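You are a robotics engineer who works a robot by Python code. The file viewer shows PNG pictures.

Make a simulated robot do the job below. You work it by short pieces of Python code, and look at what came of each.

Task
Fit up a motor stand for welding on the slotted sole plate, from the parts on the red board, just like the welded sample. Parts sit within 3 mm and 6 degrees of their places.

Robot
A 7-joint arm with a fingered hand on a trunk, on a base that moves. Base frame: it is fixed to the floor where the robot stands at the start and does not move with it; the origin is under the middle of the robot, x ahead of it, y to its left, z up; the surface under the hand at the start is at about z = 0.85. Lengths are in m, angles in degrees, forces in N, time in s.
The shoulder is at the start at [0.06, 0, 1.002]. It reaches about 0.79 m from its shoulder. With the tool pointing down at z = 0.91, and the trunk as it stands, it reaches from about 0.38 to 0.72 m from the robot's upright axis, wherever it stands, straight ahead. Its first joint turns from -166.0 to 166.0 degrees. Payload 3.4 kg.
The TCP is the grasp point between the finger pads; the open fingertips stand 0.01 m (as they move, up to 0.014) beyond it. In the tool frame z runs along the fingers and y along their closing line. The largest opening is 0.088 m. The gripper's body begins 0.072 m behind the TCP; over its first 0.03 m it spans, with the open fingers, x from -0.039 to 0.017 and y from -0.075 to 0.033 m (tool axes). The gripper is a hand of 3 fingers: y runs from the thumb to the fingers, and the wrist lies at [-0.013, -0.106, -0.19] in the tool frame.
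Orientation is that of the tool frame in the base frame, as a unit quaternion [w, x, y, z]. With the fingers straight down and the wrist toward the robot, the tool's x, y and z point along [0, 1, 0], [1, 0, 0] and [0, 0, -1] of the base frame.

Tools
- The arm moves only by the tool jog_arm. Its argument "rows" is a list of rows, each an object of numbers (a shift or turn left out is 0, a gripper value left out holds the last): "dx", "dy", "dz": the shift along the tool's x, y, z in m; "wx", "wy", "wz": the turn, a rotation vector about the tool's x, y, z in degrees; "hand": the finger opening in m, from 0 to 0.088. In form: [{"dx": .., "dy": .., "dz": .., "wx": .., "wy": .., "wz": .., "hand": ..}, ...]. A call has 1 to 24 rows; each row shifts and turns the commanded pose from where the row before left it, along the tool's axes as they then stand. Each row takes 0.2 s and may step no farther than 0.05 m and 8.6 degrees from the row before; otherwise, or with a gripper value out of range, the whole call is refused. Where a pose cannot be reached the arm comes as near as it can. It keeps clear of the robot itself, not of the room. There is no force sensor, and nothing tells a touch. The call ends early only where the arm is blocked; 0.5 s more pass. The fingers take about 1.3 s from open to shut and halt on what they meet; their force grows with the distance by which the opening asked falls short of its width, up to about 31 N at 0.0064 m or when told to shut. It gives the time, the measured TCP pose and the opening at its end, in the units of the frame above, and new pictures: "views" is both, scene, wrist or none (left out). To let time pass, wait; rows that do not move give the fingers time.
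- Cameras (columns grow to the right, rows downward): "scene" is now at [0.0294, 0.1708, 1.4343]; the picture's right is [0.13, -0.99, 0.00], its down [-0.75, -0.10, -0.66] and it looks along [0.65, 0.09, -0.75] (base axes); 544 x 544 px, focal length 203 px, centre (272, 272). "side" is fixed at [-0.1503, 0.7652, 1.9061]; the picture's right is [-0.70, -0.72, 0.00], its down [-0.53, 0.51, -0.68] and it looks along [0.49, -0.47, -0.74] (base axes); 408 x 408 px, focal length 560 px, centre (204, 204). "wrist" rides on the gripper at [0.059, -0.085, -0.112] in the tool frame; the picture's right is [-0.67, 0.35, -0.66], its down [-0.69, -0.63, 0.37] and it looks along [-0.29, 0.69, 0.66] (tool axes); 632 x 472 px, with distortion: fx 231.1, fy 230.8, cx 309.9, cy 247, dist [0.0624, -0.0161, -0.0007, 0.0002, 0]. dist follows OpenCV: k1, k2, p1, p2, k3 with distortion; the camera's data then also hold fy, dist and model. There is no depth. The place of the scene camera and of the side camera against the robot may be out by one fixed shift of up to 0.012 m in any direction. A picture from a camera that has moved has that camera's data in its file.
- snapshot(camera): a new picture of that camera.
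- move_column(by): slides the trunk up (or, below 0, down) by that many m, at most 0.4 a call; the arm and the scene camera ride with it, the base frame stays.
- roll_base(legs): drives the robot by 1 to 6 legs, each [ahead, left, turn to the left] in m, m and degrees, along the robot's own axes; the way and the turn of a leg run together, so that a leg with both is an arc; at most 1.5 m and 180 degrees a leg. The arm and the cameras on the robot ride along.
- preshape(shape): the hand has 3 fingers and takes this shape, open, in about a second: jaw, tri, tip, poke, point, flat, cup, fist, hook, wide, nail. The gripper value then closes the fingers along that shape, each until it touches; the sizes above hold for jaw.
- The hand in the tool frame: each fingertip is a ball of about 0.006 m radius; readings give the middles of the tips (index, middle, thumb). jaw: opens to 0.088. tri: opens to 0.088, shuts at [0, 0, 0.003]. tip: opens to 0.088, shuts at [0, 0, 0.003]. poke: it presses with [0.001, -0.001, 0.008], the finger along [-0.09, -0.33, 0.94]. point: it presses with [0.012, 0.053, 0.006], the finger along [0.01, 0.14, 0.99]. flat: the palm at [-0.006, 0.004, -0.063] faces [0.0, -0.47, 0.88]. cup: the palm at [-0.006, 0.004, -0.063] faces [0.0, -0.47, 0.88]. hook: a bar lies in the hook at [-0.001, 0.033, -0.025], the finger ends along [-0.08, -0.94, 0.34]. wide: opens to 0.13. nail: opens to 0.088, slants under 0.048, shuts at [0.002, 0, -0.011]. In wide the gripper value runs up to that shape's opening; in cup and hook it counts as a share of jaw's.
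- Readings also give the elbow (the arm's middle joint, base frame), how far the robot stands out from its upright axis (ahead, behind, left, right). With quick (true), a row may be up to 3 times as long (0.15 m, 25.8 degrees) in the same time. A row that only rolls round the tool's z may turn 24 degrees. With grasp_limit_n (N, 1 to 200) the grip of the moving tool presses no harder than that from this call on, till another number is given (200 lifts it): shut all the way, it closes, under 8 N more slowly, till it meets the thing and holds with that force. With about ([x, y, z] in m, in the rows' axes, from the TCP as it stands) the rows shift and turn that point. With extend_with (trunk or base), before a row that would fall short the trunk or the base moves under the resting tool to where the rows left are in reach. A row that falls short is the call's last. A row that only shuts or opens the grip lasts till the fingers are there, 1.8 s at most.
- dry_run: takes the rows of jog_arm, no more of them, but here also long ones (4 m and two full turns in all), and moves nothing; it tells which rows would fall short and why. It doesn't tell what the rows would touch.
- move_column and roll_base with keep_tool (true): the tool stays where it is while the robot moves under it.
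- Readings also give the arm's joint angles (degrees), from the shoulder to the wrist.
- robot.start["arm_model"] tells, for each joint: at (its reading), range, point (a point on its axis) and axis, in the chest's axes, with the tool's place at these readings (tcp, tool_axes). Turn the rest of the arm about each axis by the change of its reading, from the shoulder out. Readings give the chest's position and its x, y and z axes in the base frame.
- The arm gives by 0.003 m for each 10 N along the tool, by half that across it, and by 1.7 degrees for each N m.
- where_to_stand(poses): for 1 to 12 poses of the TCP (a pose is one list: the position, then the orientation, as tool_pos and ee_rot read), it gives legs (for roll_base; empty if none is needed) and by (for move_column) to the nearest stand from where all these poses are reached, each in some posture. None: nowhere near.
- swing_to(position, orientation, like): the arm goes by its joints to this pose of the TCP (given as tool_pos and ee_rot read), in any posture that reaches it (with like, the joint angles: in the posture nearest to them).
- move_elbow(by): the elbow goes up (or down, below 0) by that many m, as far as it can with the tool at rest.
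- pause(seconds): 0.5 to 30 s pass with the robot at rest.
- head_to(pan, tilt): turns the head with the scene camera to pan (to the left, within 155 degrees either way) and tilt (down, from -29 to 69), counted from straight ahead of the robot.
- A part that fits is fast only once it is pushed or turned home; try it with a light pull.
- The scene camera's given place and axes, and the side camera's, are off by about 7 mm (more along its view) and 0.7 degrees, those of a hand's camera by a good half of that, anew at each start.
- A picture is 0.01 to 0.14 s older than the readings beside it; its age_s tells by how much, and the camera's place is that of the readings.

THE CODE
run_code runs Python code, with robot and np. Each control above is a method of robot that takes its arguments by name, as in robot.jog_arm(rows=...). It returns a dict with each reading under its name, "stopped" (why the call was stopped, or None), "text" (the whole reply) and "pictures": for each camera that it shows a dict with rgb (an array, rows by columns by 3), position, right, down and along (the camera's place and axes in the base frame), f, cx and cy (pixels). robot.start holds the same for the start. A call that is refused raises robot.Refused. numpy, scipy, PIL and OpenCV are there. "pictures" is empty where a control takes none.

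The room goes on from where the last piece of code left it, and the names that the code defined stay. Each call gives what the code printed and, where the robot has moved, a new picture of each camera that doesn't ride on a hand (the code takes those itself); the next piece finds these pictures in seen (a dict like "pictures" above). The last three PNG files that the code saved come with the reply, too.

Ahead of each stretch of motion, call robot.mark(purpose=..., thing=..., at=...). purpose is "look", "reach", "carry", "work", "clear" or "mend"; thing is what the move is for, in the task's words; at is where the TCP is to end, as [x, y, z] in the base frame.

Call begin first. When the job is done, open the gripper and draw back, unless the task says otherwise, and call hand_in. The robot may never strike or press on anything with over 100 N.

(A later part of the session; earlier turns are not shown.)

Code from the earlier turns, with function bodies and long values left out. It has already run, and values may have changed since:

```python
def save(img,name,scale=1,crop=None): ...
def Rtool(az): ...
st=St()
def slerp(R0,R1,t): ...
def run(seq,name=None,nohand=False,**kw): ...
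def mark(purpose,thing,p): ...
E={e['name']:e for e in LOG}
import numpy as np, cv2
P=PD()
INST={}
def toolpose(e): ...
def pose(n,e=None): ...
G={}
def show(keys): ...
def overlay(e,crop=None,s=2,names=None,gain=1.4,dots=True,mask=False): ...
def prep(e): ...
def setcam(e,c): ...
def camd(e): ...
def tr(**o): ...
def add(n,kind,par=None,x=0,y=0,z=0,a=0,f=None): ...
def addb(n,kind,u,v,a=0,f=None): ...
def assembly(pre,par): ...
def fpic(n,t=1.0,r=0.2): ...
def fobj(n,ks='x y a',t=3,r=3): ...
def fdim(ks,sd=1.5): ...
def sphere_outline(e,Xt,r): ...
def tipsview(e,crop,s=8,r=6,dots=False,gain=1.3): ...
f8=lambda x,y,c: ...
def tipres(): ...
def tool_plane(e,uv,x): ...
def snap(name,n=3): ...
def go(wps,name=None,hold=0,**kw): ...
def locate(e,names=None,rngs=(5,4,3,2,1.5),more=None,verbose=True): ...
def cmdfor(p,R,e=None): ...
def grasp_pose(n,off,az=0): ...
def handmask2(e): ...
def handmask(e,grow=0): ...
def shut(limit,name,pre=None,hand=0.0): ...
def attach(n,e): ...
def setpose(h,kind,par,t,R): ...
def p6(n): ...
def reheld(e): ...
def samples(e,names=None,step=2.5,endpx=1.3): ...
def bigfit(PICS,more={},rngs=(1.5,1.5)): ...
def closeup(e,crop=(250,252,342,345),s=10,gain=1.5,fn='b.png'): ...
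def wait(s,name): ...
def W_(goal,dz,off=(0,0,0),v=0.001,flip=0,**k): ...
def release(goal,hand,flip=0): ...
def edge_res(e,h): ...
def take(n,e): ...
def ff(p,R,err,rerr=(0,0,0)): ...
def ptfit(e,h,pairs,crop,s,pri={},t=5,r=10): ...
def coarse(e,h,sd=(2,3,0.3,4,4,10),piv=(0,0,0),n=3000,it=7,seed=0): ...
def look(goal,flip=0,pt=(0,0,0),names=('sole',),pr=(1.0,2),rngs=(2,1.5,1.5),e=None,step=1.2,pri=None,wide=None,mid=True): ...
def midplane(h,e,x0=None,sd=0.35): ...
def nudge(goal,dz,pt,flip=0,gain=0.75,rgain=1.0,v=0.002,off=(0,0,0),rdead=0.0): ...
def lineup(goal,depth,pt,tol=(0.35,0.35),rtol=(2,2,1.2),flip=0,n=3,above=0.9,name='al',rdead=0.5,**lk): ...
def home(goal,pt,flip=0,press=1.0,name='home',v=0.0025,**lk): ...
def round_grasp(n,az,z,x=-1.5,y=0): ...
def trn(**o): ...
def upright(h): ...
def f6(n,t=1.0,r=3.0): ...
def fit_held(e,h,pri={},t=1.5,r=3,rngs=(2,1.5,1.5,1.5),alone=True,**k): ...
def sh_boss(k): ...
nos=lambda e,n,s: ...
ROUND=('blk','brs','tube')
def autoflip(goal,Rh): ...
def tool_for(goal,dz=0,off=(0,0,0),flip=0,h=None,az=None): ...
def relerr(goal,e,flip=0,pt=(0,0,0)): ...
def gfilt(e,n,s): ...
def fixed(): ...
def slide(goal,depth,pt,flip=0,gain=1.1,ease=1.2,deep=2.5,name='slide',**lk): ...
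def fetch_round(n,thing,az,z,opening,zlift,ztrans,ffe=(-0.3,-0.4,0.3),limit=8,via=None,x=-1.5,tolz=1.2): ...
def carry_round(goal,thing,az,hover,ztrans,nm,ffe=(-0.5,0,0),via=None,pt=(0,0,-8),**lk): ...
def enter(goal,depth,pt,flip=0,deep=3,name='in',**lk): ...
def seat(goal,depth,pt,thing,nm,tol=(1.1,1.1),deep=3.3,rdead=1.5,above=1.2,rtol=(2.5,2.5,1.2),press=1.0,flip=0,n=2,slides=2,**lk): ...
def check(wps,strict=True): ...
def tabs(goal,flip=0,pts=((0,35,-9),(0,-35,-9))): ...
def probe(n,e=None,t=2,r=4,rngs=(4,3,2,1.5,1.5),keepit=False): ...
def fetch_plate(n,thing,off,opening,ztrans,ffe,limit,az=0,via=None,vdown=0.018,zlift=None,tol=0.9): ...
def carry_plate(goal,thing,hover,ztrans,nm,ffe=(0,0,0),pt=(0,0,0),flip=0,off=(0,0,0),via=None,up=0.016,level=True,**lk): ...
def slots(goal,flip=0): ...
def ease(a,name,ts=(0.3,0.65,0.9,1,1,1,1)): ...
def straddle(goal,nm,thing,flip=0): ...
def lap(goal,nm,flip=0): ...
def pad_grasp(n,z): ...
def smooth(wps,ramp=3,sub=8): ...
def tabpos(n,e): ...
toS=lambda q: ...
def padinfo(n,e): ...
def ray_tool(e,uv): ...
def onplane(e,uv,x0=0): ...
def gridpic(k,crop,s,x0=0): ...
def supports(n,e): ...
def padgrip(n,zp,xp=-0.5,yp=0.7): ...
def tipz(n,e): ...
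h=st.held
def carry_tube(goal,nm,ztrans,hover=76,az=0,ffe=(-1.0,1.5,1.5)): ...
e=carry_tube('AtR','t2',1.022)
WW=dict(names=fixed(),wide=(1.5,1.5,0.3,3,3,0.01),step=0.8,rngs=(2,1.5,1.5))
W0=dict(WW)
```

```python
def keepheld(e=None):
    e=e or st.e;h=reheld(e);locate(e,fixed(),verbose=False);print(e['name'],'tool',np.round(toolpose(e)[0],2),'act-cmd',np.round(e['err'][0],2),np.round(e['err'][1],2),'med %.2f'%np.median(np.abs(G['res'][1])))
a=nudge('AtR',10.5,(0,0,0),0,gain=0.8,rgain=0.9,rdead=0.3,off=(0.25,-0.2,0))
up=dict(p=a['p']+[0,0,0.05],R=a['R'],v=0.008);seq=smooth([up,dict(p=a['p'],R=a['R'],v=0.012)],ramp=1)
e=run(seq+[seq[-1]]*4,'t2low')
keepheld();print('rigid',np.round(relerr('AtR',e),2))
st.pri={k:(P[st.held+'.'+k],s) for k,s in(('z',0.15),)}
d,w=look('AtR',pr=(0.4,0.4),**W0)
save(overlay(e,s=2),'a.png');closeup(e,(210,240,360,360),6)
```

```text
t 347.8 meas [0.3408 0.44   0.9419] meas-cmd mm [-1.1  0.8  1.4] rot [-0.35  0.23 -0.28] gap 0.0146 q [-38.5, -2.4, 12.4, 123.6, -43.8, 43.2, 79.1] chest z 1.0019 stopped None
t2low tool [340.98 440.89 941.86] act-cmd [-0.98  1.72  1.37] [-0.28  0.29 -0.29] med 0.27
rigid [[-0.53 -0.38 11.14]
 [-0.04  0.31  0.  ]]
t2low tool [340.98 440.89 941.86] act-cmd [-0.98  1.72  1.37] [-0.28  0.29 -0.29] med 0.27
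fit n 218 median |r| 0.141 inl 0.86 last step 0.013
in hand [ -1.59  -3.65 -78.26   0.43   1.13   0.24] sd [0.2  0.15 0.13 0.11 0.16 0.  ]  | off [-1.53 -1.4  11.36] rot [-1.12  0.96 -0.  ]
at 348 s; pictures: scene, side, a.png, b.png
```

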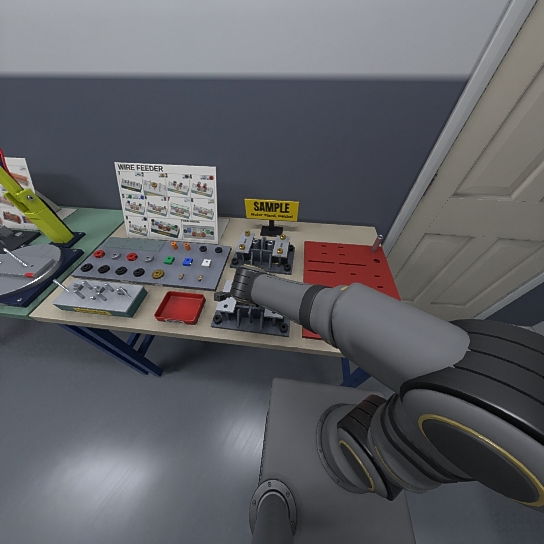

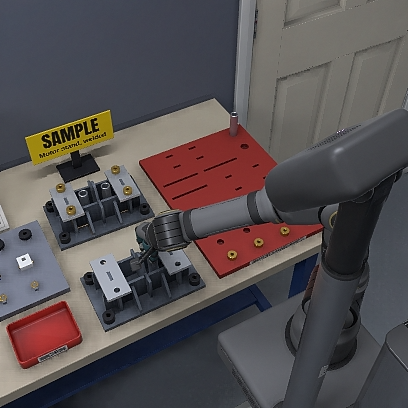

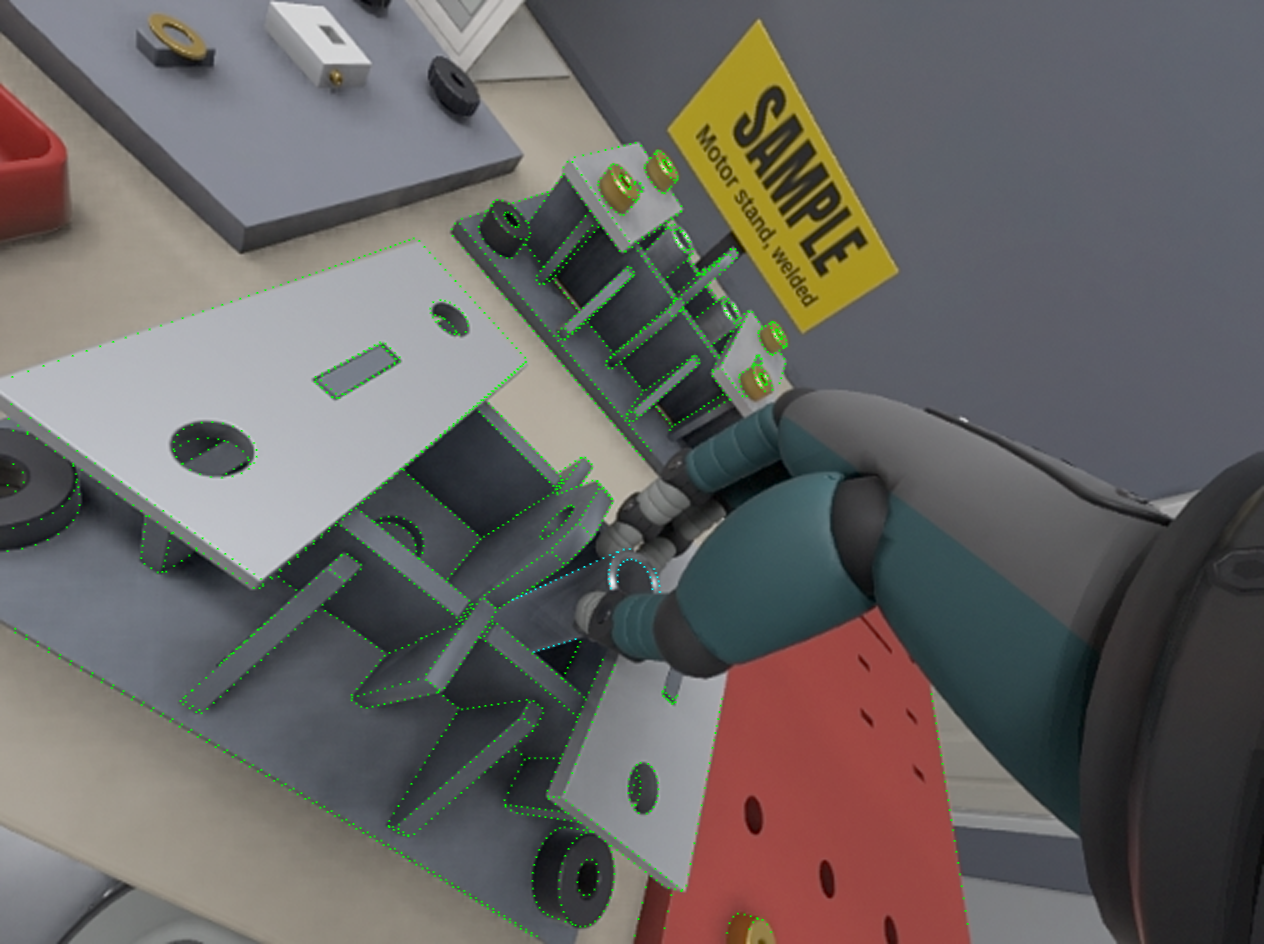

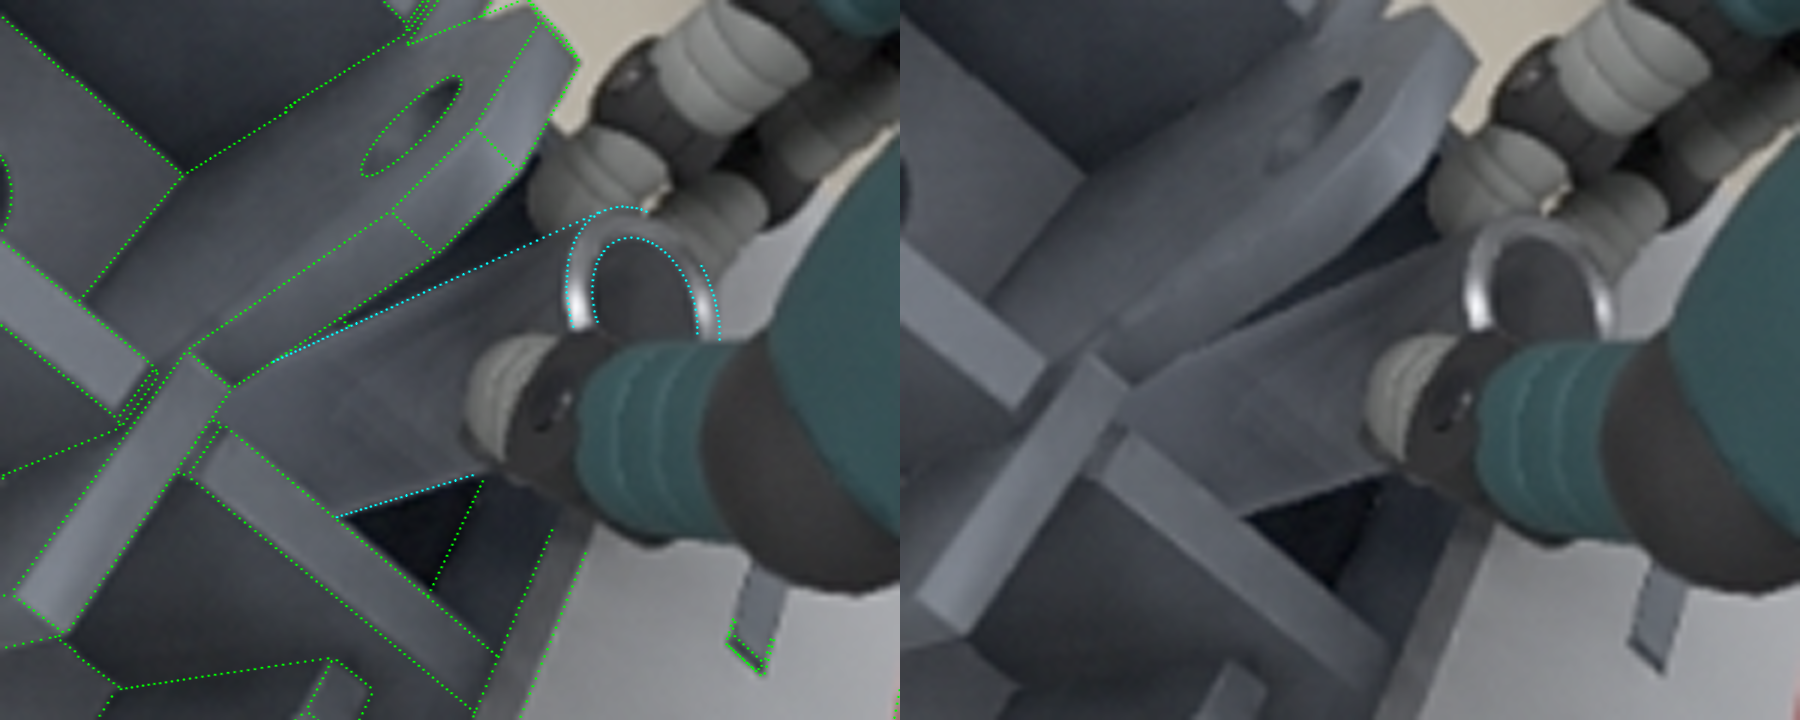

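```python
def tlook(goal,pr=(0.6,0.6),sz=0.3):
    st.pri={'z':(P[st.held+'.z'],sz)};return look(goal,pr=pr,**W0)
go([nudge('AtR',9.3,(0,0,0),0,gain=0.75,rgain=0.0,off=(0.2,-0.15,0),v=0.0015)],'t2al',hold=4);d,w=tlook('AtR')
mark('work','tube',tool_for('AtR')[0]/1000)
if np.abs(d[:2]).max()<1.0:
    a=nudge('AtR',8.2,(0,0,0),0,gain=0.7,rgain=0,v=0.0013,off=(0.2,-0.15,0))
    go([a,dict(p=a['p']-[0,0,0.0035],v=0.001)],'t2in',hold=2);d,w=tlook('AtR',sz=1.0)
closeup(st.e,(210,240,360,360),6)
```

```text
t 349.1 meas [0.3418 0.4421 0.9394] meas-cmd mm [-1.5  2.   1. ] rot [-0.35  0.23 -0.28] gap 0.0146 q [-38.5, -1.8, 12.4, 123.3, -44.2, 43.0, 79.5] chest z 1.0019 stopped None
t2al tool [342.52 441.96 940.15] act-cmd [-0.75  1.88  1.72] [-0.26  0.28 -0.28] med 0.26
fit n 185 median |r| 0.129 inl 0.84 last step 0.009
in hand [ -1.38  -4.15 -78.24   0.06   1.     0.24] sd [0.28 0.25 0.22 0.15 0.19 0.  ]  | off [ 0.21 -0.77  9.69] rot [-1.47  0.81  0.  ]
t 350.6 meas [0.3429 0.4426 0.9339] meas-cmd mm [-0.4  2.1  0.5] rot [-0.35  0.23 -0.28] gap 0.0163 q [-38.5, -1.2, 12.6, 123.7, -45.1, 42.4, 80.7] chest z 1.0019 stopped None
t2in tool [342.42 442.46 935.13] act-cmd [-0.86  1.94  1.69] [-0.27  0.28 -0.3 ] med 0.26
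fit n 161 median |r| 0.182 inl 0.78 last step 0.172
in hand [ -0.59  -4.23 -77.76   0.31  -0.05   0.24] sd [0.33 0.35 0.35 0.17 0.2  0.  ]  | off [ 0.88 -0.34  5.15] rot [-1.21 -0.22 -0.  ]
at 351 s; pictures: scene, side, b.png
```

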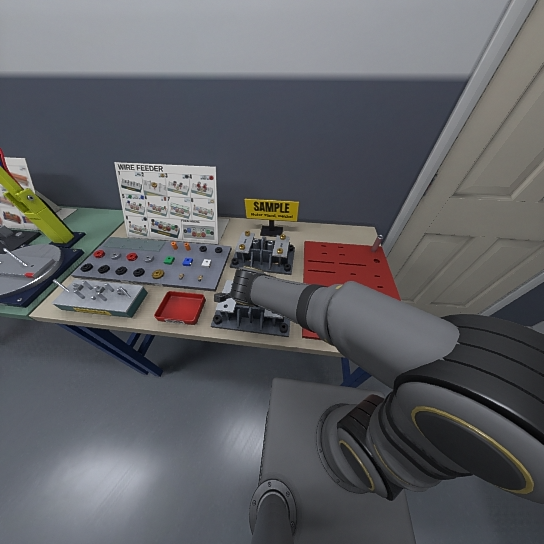

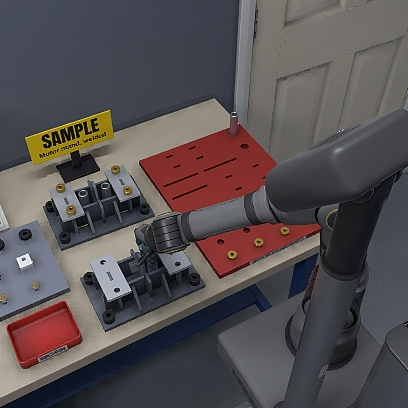

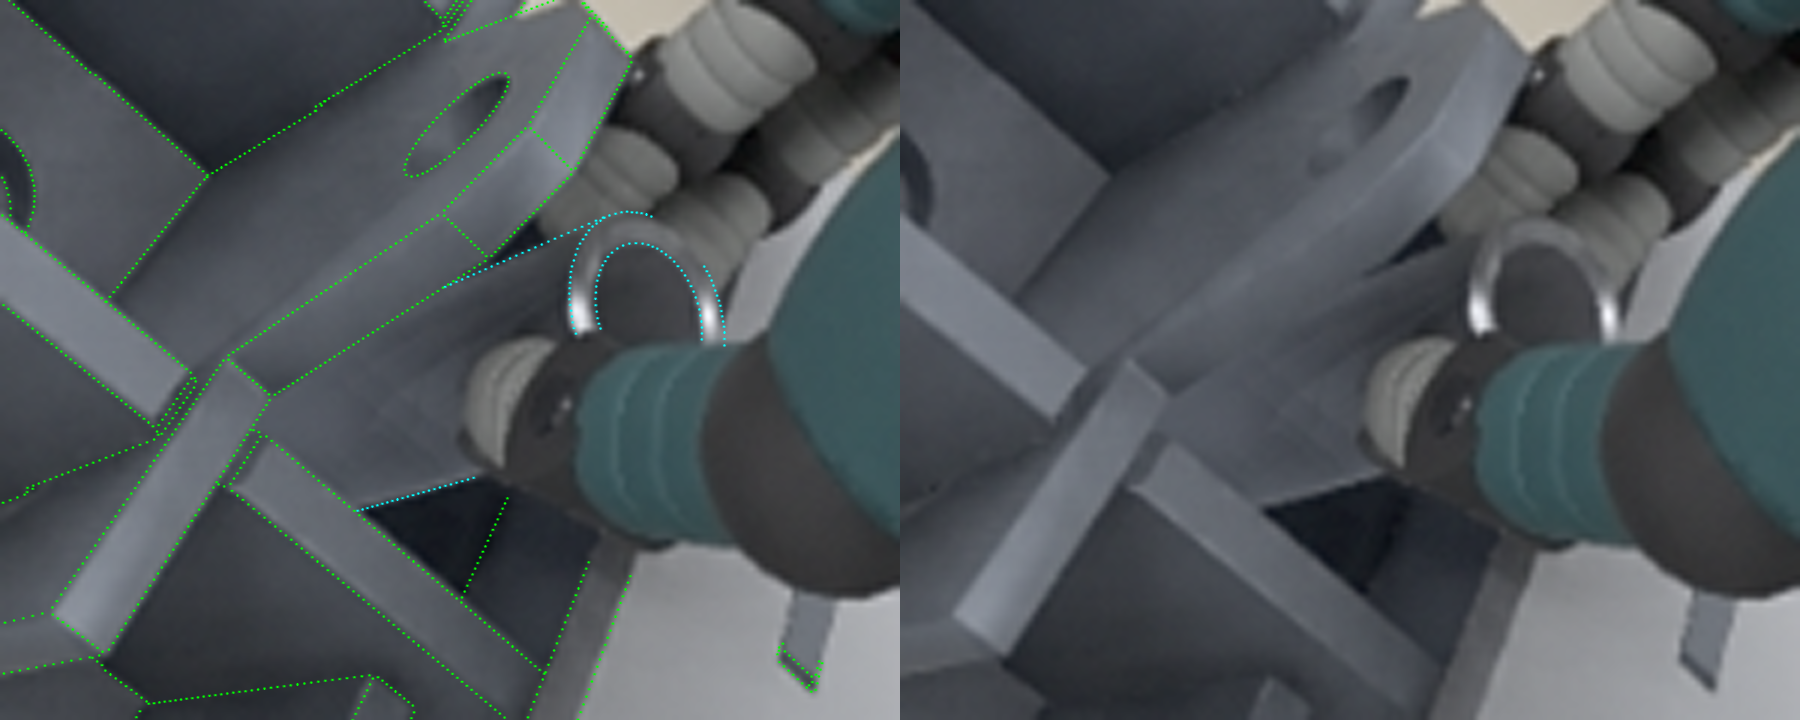

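```python
go([dict(p=st.p+[-0.0003,-0.0005,-0.0060],v=0.002)],'t2home',hold=2);d,w=tlook('AtR',sz=1.0)
closeup(st.e,(210,240,360,360),6)
```

```text
t 351.9 meas [0.3425 0.4412 0.9301] meas-cmd mm [-0.5  1.2  2.7] rot [-0.33  0.06 -0.28] gap 0.0158 q [-38.5, -0.7, 12.6, 124.3, -46.1, 41.8, 81.9] chest z 1.0019 stopped None
t2home tool [342.24 442.29 929.91] act-cmd [-0.73  2.27  2.47] [-0.24  0.25 -0.29] med 0.28
fit n 146 median |r| 0.182 inl 0.84 last step 0.011
in hand [ -0.09  -4.67 -77.82   0.27   0.22   0.24] sd [0.34 0.36 0.36 0.17 0.21 0.  ]  | off [ 1.25 -0.92 -0.12] rot [-1.23  0.02 -0.  ]
at 352 s; pictures: scene, side, b.png
```

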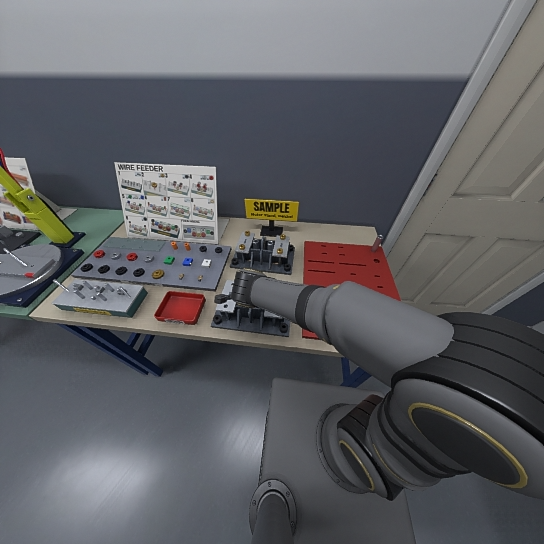

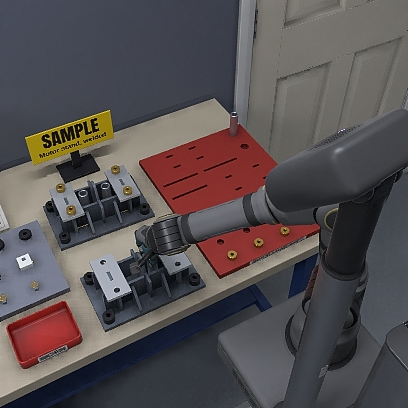

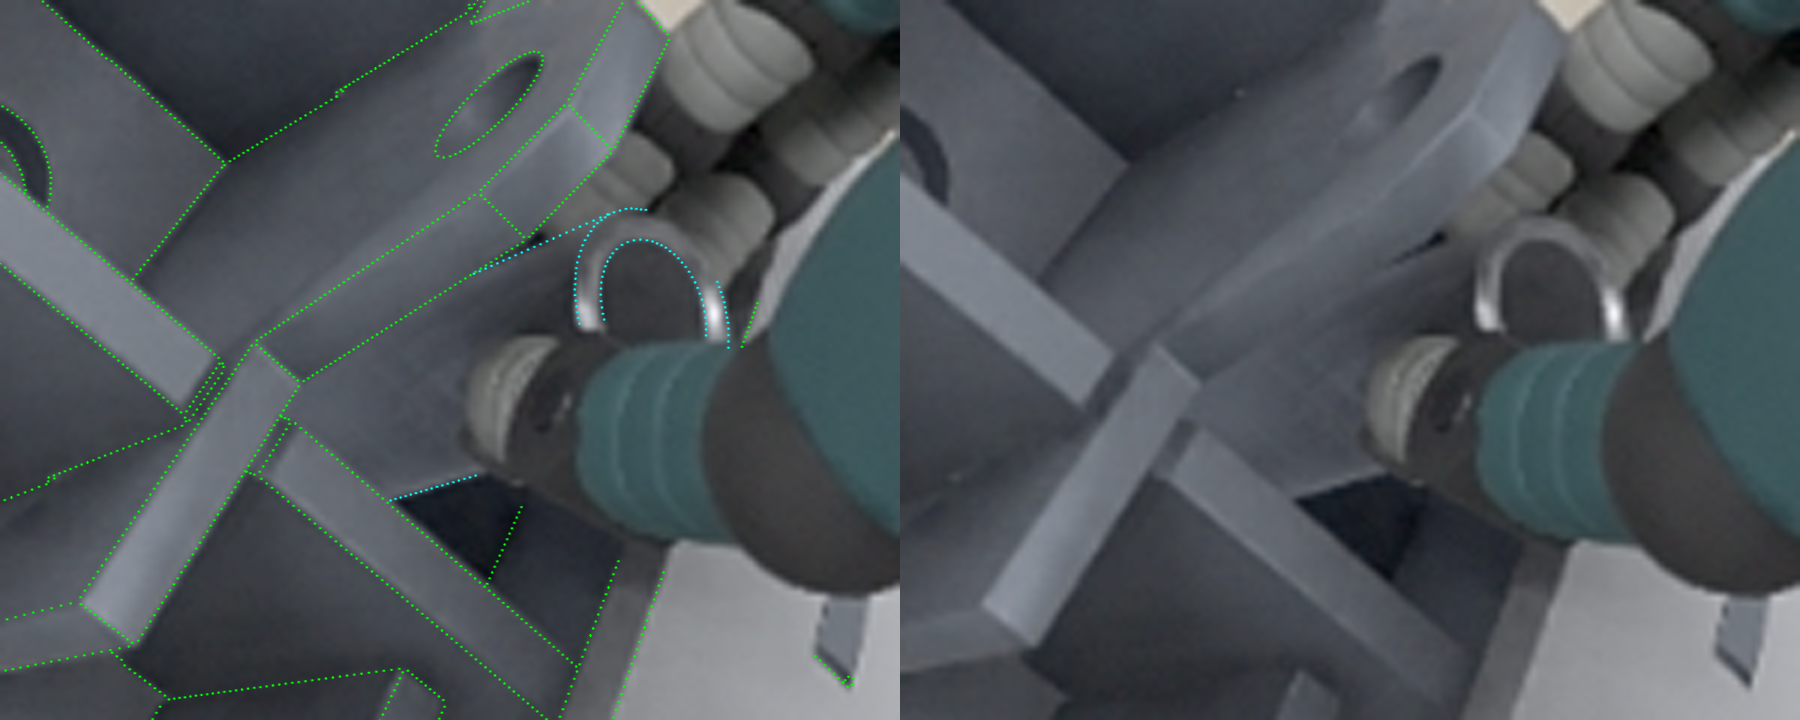

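```python
mark('clear','tube',[st.p[0],st.p[1],0.975])
release('AtR',0.032)
e=fetch_round('t1','tube',-8,78,0.038,0.978,0.968,ffe=(-0.8,0.6,2.0),limit=9)
closeup(e,(220,220,380,380),5)
```

```text
t 353.5 meas [0.3425 0.4404 0.928 ] meas-cmd mm [-0.5  0.4  0.6] rot [-0.35  0.23 -0.28] gap 0.0313 q [-38.5, -0.5, 12.6, 124.3, -46.3, 41.6, 82.2] chest z 1.0019 stopped None
16 rows: every row is in reach
t 357.8 meas [0.6661 0.0277 0.9334] meas-cmd mm [-1.9 -0.6  3.1] rot [-0.16 -0.01 -0.1 ] gap 0.0372 q [14.5, 54.2, -7.0, 42.9, 15.0, 46.9, -15.6] chest z 1.0018 stopped None
fit n 194 median |r| 0.075 inl 0.84 last step 0.236
t1pre tool [665.34  27.83 933.49] act-cmd [-2.74 -0.39  3.22] [-0.05 -0.02 -0.07] act-read [-0.64  0.68  0.75  0.12  0.02  0.07]
to go [ 1.69  0.99 -1.22]
t 360.1 meas [0.6674 0.0296 0.9311] meas-cmd mm [-2.   0.7  1.7] rot [-0.24 -0.1  -0.1 ] gap 0.0144 q [14.2, 54.3, -7.0, 43.1, 14.9, 46.7, -15.4] chest z 1.0018 stopped None
fit n 108 median |r| 0.041 inl 1.00 last step 0.006
t1grip tool [667.07  29.62 930.89] act-cmd [-2.28  0.67  1.54] [-0.18 -0.05 -0.15] act-read [-0.27  0.02 -0.18 -0.03 -0.    0.01]
in hand [ -0.03  -2.07 -76.63   0.17   0.08   8.12]
fit n 181 median |r| 0.254 inl 0.67 last step 0.179
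t1@t1grip [  1.33  -3.24 -76.76  -0.03  -1.17   8.12] [0.33 0.25 0.19 0.17 0.22 0.  ]
[[ 0.0048  0.012   0.0044]
 [-0.0095  0.014   0.0029]
 [-0.0002 -0.0146  0.0021]]
at 360 s; pictures: scene, side, b.png
```

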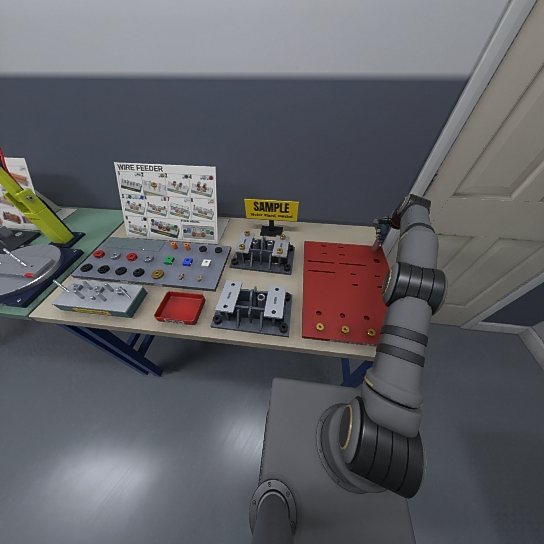

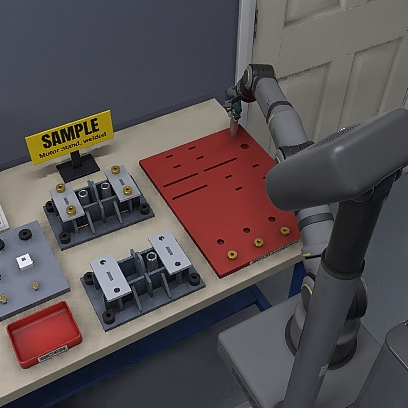

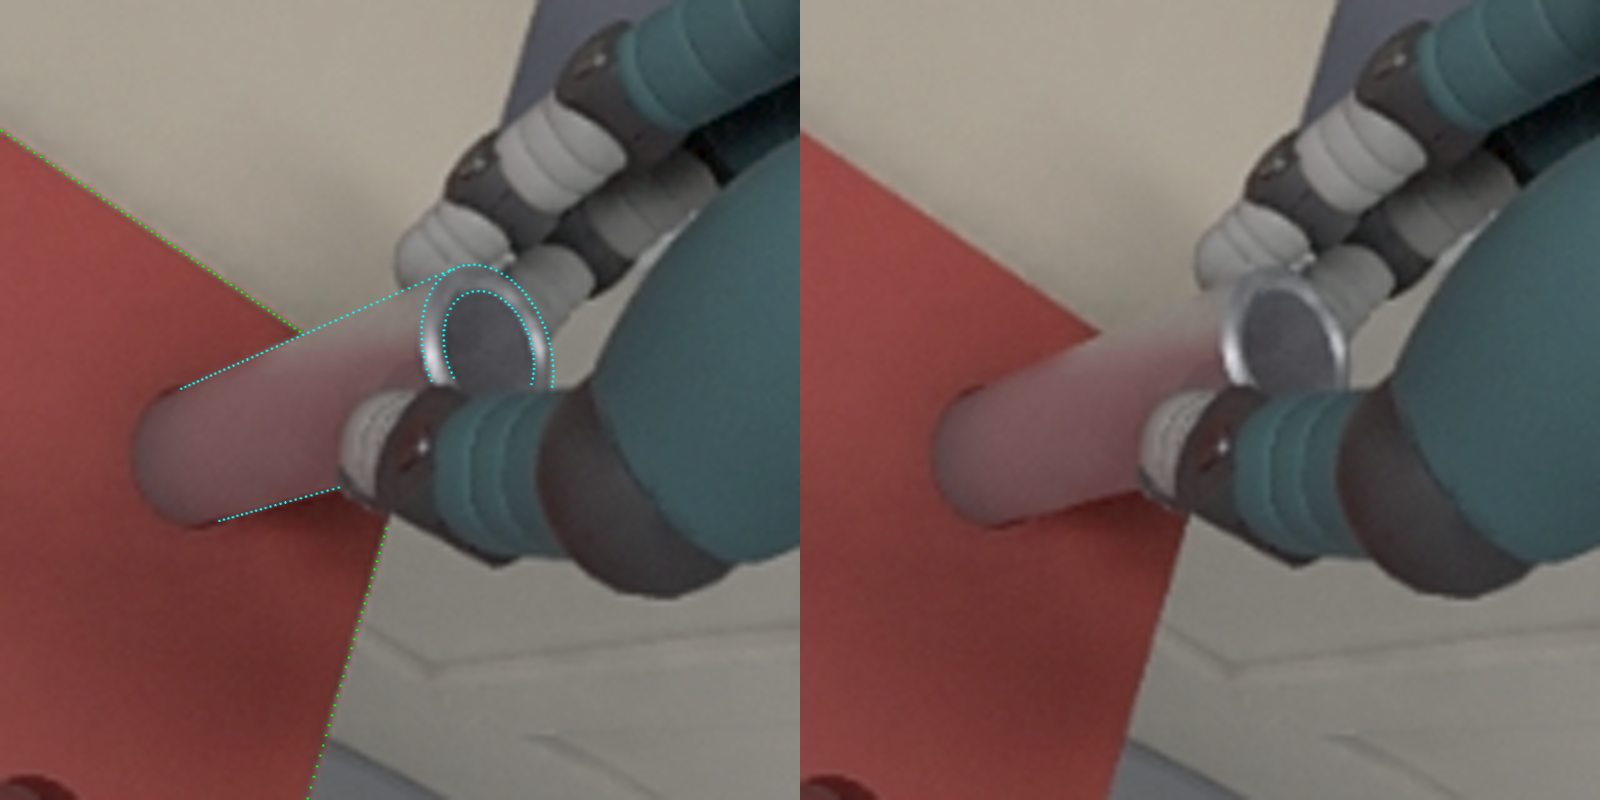

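```python
h=st.held
for k,v in zip(('x','y','z','rx','ry'),(-0.5,-2.6,-77.6,0,0)): P[h+'.'+k]=v
st.pri={'z':(-77.6,0.5)}
e=carry_tube('AtL','t1',1.046,az=-6)
WW=dict(names=fixed(),wide=(1.5,1.5,0.4,3,3,0.01),step=0.8,rngs=(2,1.5,1.5));W0=dict(WW);W0.pop('wide')
d,w=look('AtL',**WW);print(np.round(e['tips']*1000,1).tolist())
probe('AtR',e,0.5,1.5,(2,1.5,1.5))
save(overlay(e,s=2),'a.png');closeup(e,(210,240,360,360),6)
```

```text
23 rows: every row is in reach
25
t 366.8 meas [0.3419 0.4942 1.0058] meas-cmd mm [-1.9  0.6  1.3] rot [-0.24 -0.1  -0.35] gap 0.0128 q [-43.5, 4.0, 14.2, 104.2, -39.8, 60.3, 80.3] chest z 1.0026 stopped None
t1hov tool [ 343.3   495.23 1005.88] act-cmd [-0.51  1.62  1.42] [-0.32 -0.09 -0.44] med 0.22
coarse [ -0.39  -4.32 -77.57  -0.61  -0.14   8.12] score 0.67
fit n 307 median |r| 0.110 inl 0.83 last step 0.050
in hand [ -0.52  -4.05 -77.3   -0.37   0.14   8.12] sd [0.1  0.08 0.21 0.05 0.09 0.  ]  | off [ 0.43 -1.74 76.24] rot [-0.68  0.08 -0.  ]
[[4.7, 10.6, 3.3], [-9.5, 13.2, 2.8], [-0.6, -15.2, 3.3]]
fit n 144 median |r| 0.160 inl 0.85 last step 0.067
AtR [ 0.36  0.32  0.07 -0.19  0.09 -0.  ] sd [0.23 0.4  0.36 0.26 0.16 0.  ]
at 367 s; pictures: scene, side, a.png, b.png
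```

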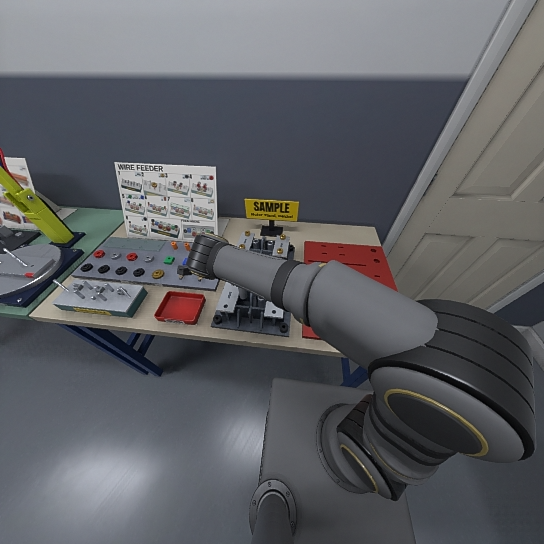

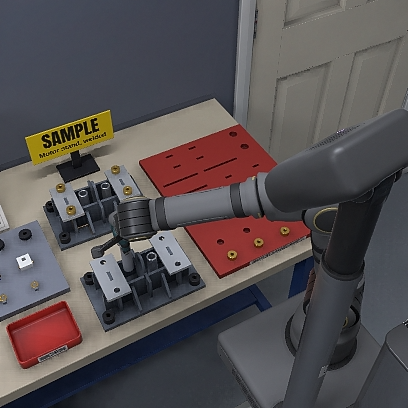

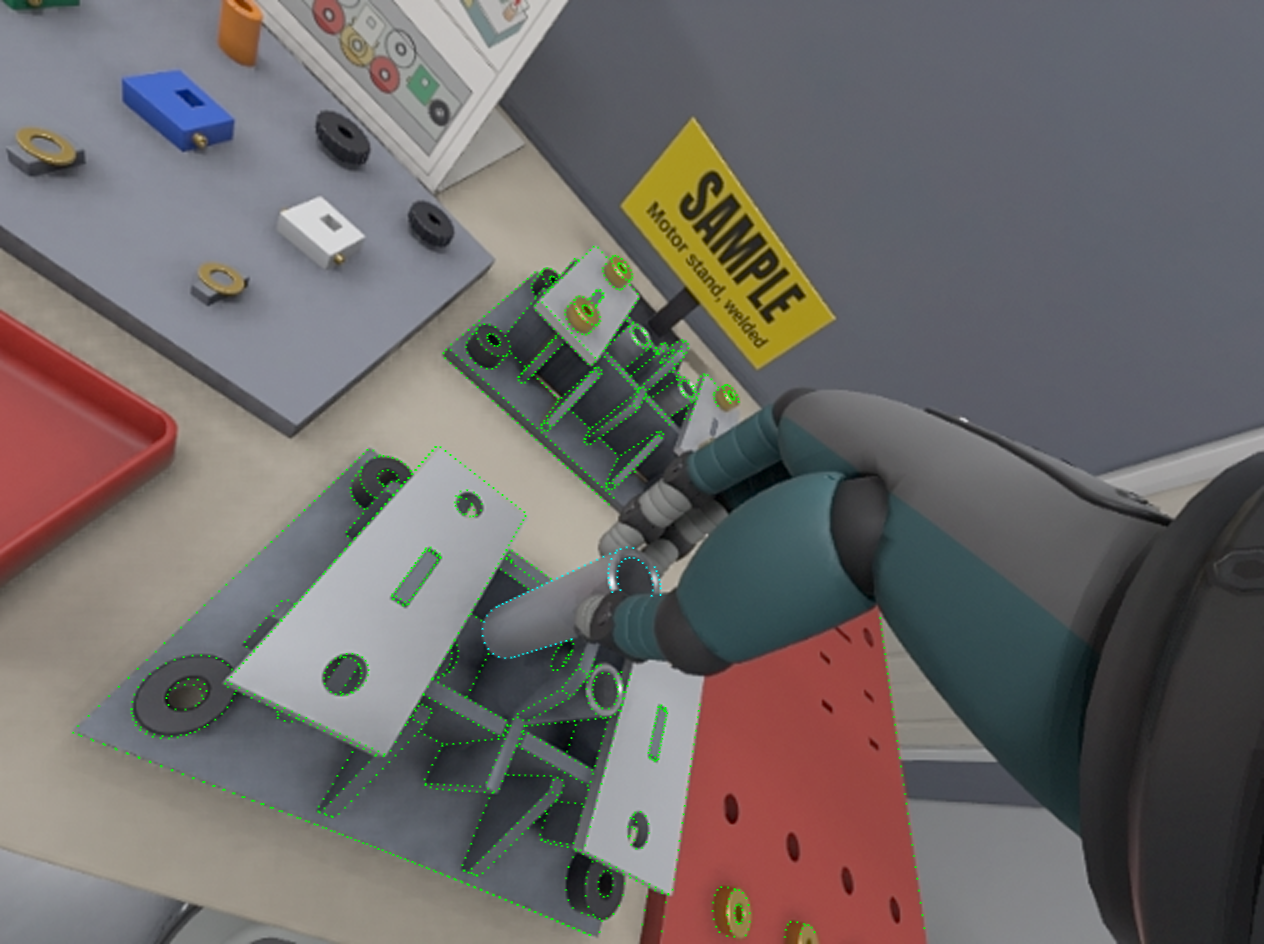

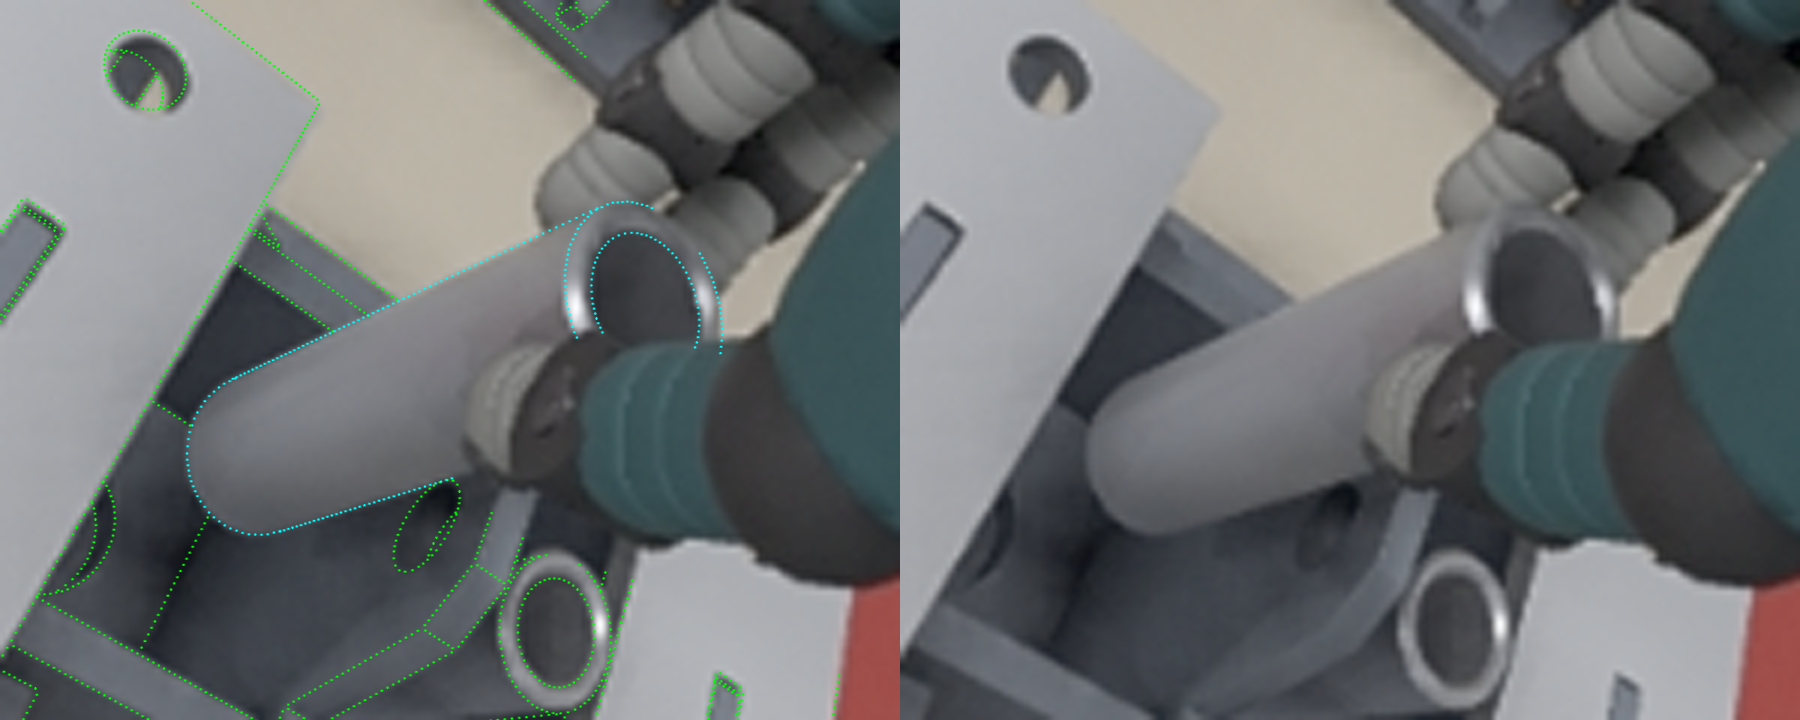

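```python
probe('ApL',e,1,1,(2,1.5,1.5),keepit=True);probe('ApR',e,1,1,(2,1.5,1.5),keepit=True)
a=nudge('AtL',10.0,(0,0,0),0,gain=0.85,rgain=0.0,off=(0.4,-0.2,0))
up=dict(p=a['p']+[0,0,0.05],R=a['R'],v=0.008);seq=smooth([up,dict(p=a['p'],R=a['R'],v=0.012)],ramp=1)
e=run(seq+[seq[-1]]*4,'t1low')
keepheld();print('rigid',np.round(relerr('AtL',e),2))
d,w=tlook('AtL',pr=(0.4,0.4),sz=0.15)
save(overlay(e,s=2),'a.png');closeup(e,(210,240,360,360),6)
```

```text
fit n 750 median |r| 0.124 inl 0.94 last step 0.016
ApL [-0.16 -0.41 -0.21 -0.55  0.34 -0.96] sd [0.03 0.02 0.08 0.16 0.08 0.02]
fit n 338 median |r| 0.129 inl 0.92 last step 0.074
ApR [ 0.14 -0.88 -0.85 -0.62 -0.18  0.04] sd [0.07 0.34 0.37 0.16 0.15 0.11]
t 369.3 meas [0.3434 0.4967 0.9397] meas-cmd mm [-0.4  1.8  1.5] rot [-0.24 -0.1  -0.35] gap 0.0126 q [-44.3, 8.9, 13.9, 110.9, -46.4, 52.3, 90.5] chest z 1.0026 stopped None
t1low tool [344.01 497.52 940.28] act-cmd [0.21 2.6  2.06] [-0.24 -0.09 -0.44] med 0.20
rigid [[ 1.11  0.66 10.63]
 [-0.6   0.08 -0.  ]]
t1low tool [344.01 497.51 940.28] act-cmd [0.21 2.6  2.06] [-0.24 -0.09 -0.44] med 0.20
fit n 178 median |r| 0.266 inl 0.69 last step 0.004
in hand [  0.4   -2.22 -77.62   0.9   -0.39   8.12] sd [0.22 0.21 0.13 0.14 0.15 0.  ]  | off [ 2.2   2.39 10.31] rot [ 0.61 -0.57  0.  ]
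at 369 s; pictures: scene, side, a.png, b.png
```

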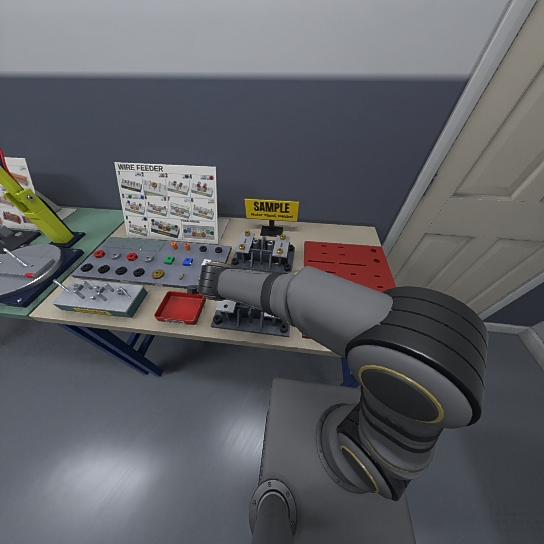

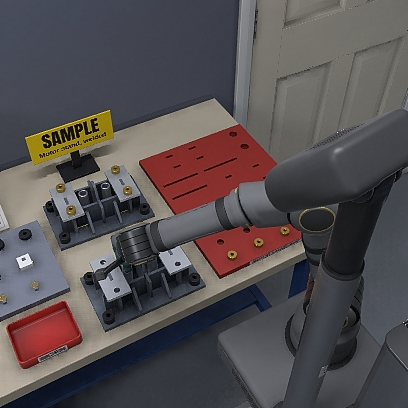

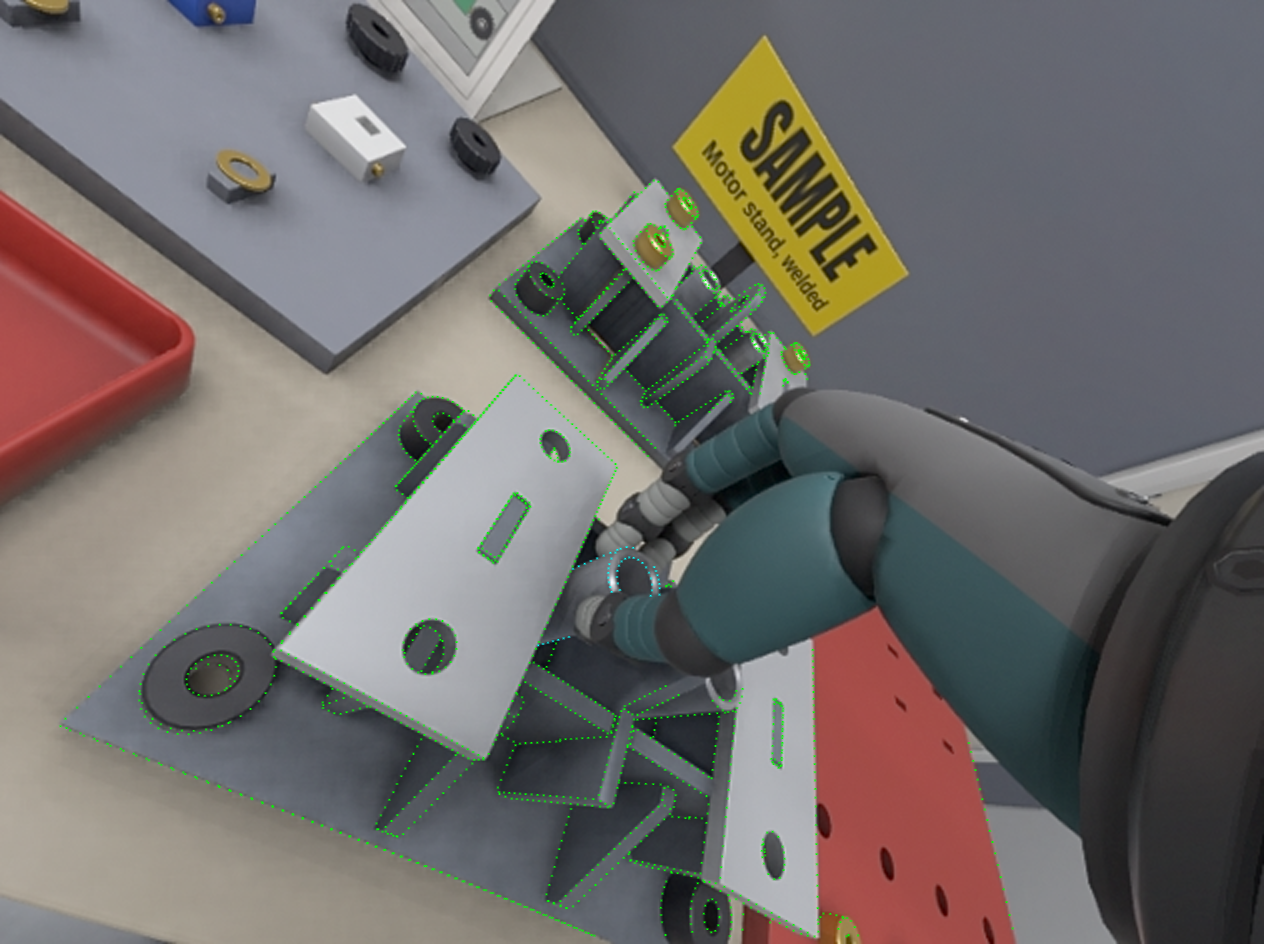

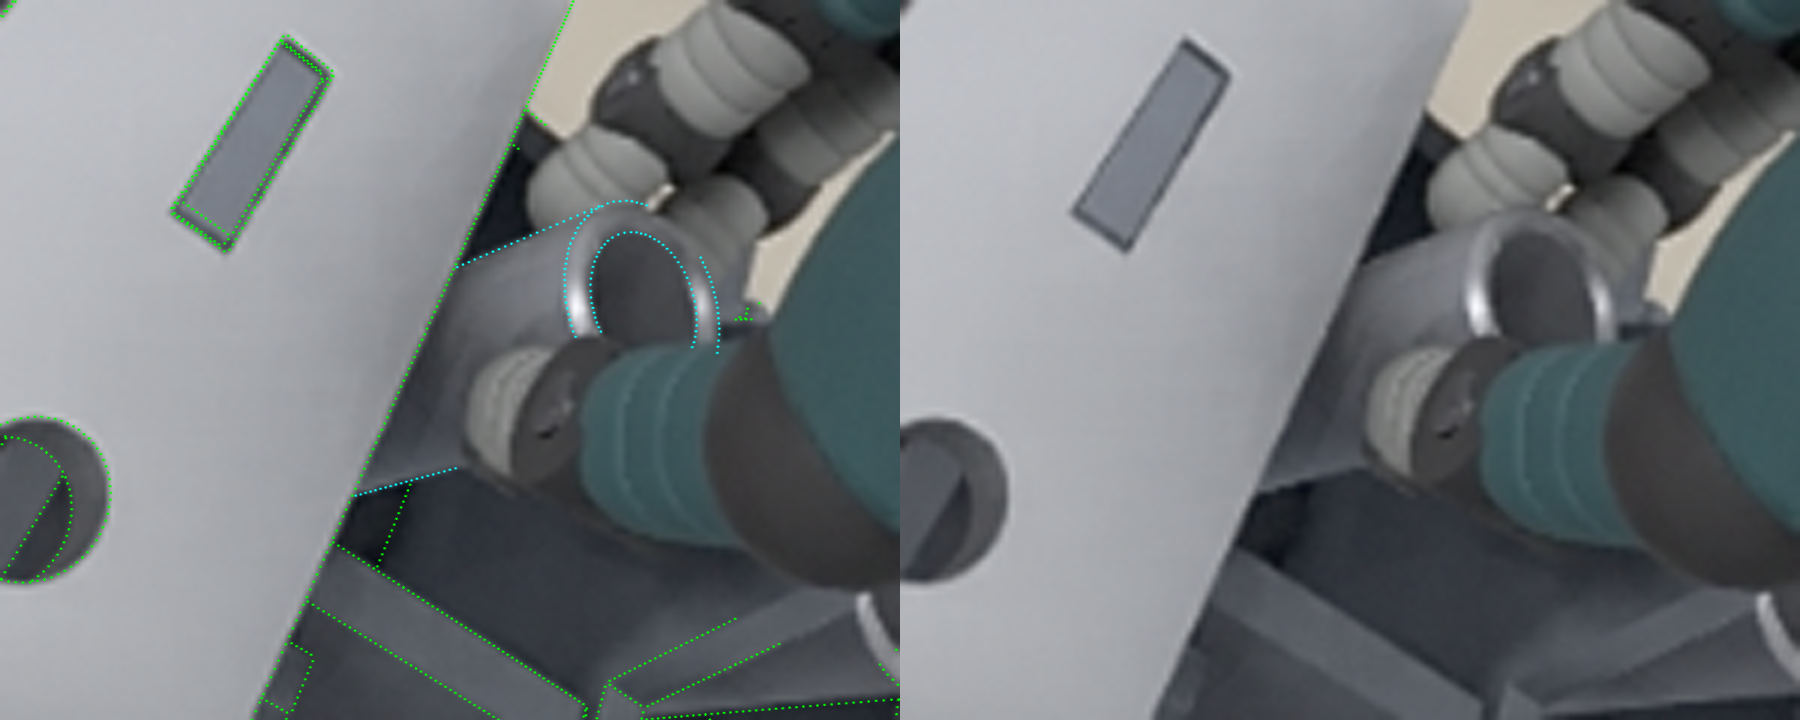

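```python
cr=(262,268,335,330)
def big(k,g=2.6): 
    im=E[k]['img'][cr[1]:cr[3],cr[0]:cr[2]];return np.clip(cv2.resize(im,None,fx=12,fy=12,interpolation=cv2.INTER_CUBIC)*g,0,255)
save(np.hstack([big('t1hov',1.8),big('t1low',2.4)]),'a.png')
for k in ['t1hov','t1low']:
    g=E[k]['img'].mean(2);print(k)
    for x in (272,278,284): print(' lower x',x,np.round(g[313:328,x]).astype(int))
    for x in (288,292,296): print(' upper x',x,np.round(g[275:289,x]).astype(int))
```

```text
Traceback (most recent call last):
  File "code144", line 4, in <module>
    save(np.hstack([big('t1hov',1.8),big('t1low',2.4)]),'a.png')
    ~~~~^^^^^^^^^^^^^^^^^^^^^^^^^^^^^^^^^^^^^^^^^^^^^^^^^^^^^^^^
  File "code1", line 11, in save
    Image.fromarray(img).save(name)
    ~~~~~~~~~~~~~~~^^^^^
TypeError: Cannot handle this data type: (1, 1, 3), <f4
at 369 s; pictures: none, as the robot has not moved
```

```python
save(np.hstack([big('t1hov',1.8),big('t1low',2.4)]).astype(np.uint8),'a.png')
for k in ['t1hov','t1low']:
    g=E[k]['img'].mean(2);print(k)
    for x in (272,278,284): print(' lower x',x,np.round(g[313:328,x]).astype(int))
    for x in (288,292,296): print(' upper x',x,np.round(g[275:289,x]).astype(int))
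```

```text
t1hov
 lower x 272 [74 73 70 68 67 64 62 61 59 56 40 23 21 22 24]
 lower x 278 [69 66 65 63 62 62 61 59 52 22 22 21 20 19 20]
 lower x 284 [64 63 60 60 59 57 52 18  6  6  7  7  9 14 21]
 upper x 288 [149 149 149 148 149 148 148 150 152 134 105 101 101 100]
 upper x 292 [148 148 149 149 149 149 151 140 107 104 104 100  98  98]
 upper x 296 [148 148 148 149 150 143 112 106 105 102  98  97  93  94]
t1low
 lower x 272 [90 58 40 35 39 44 50 58 42 15 14 14 13 13 12]
 lower x 278 [34 36 39 42 49 54 49 14  8 12 16 15 14 14 15]
 lower x 284 [42 44 47 50 51 36 23 24 24 24 23 24 25 25 25]
 upper x 288 [105 100  80  49  27  16  10  10  30  46  48  54  56  58]
 upper x 292 [ 9 10 11 10 11 10 24 50 60 67 71 75 71 72]
 upper x 296 [ 8  9  9  8 14 55 72 76 81 82 82 80 81 82]
at 369 s; pictures: a.png
```

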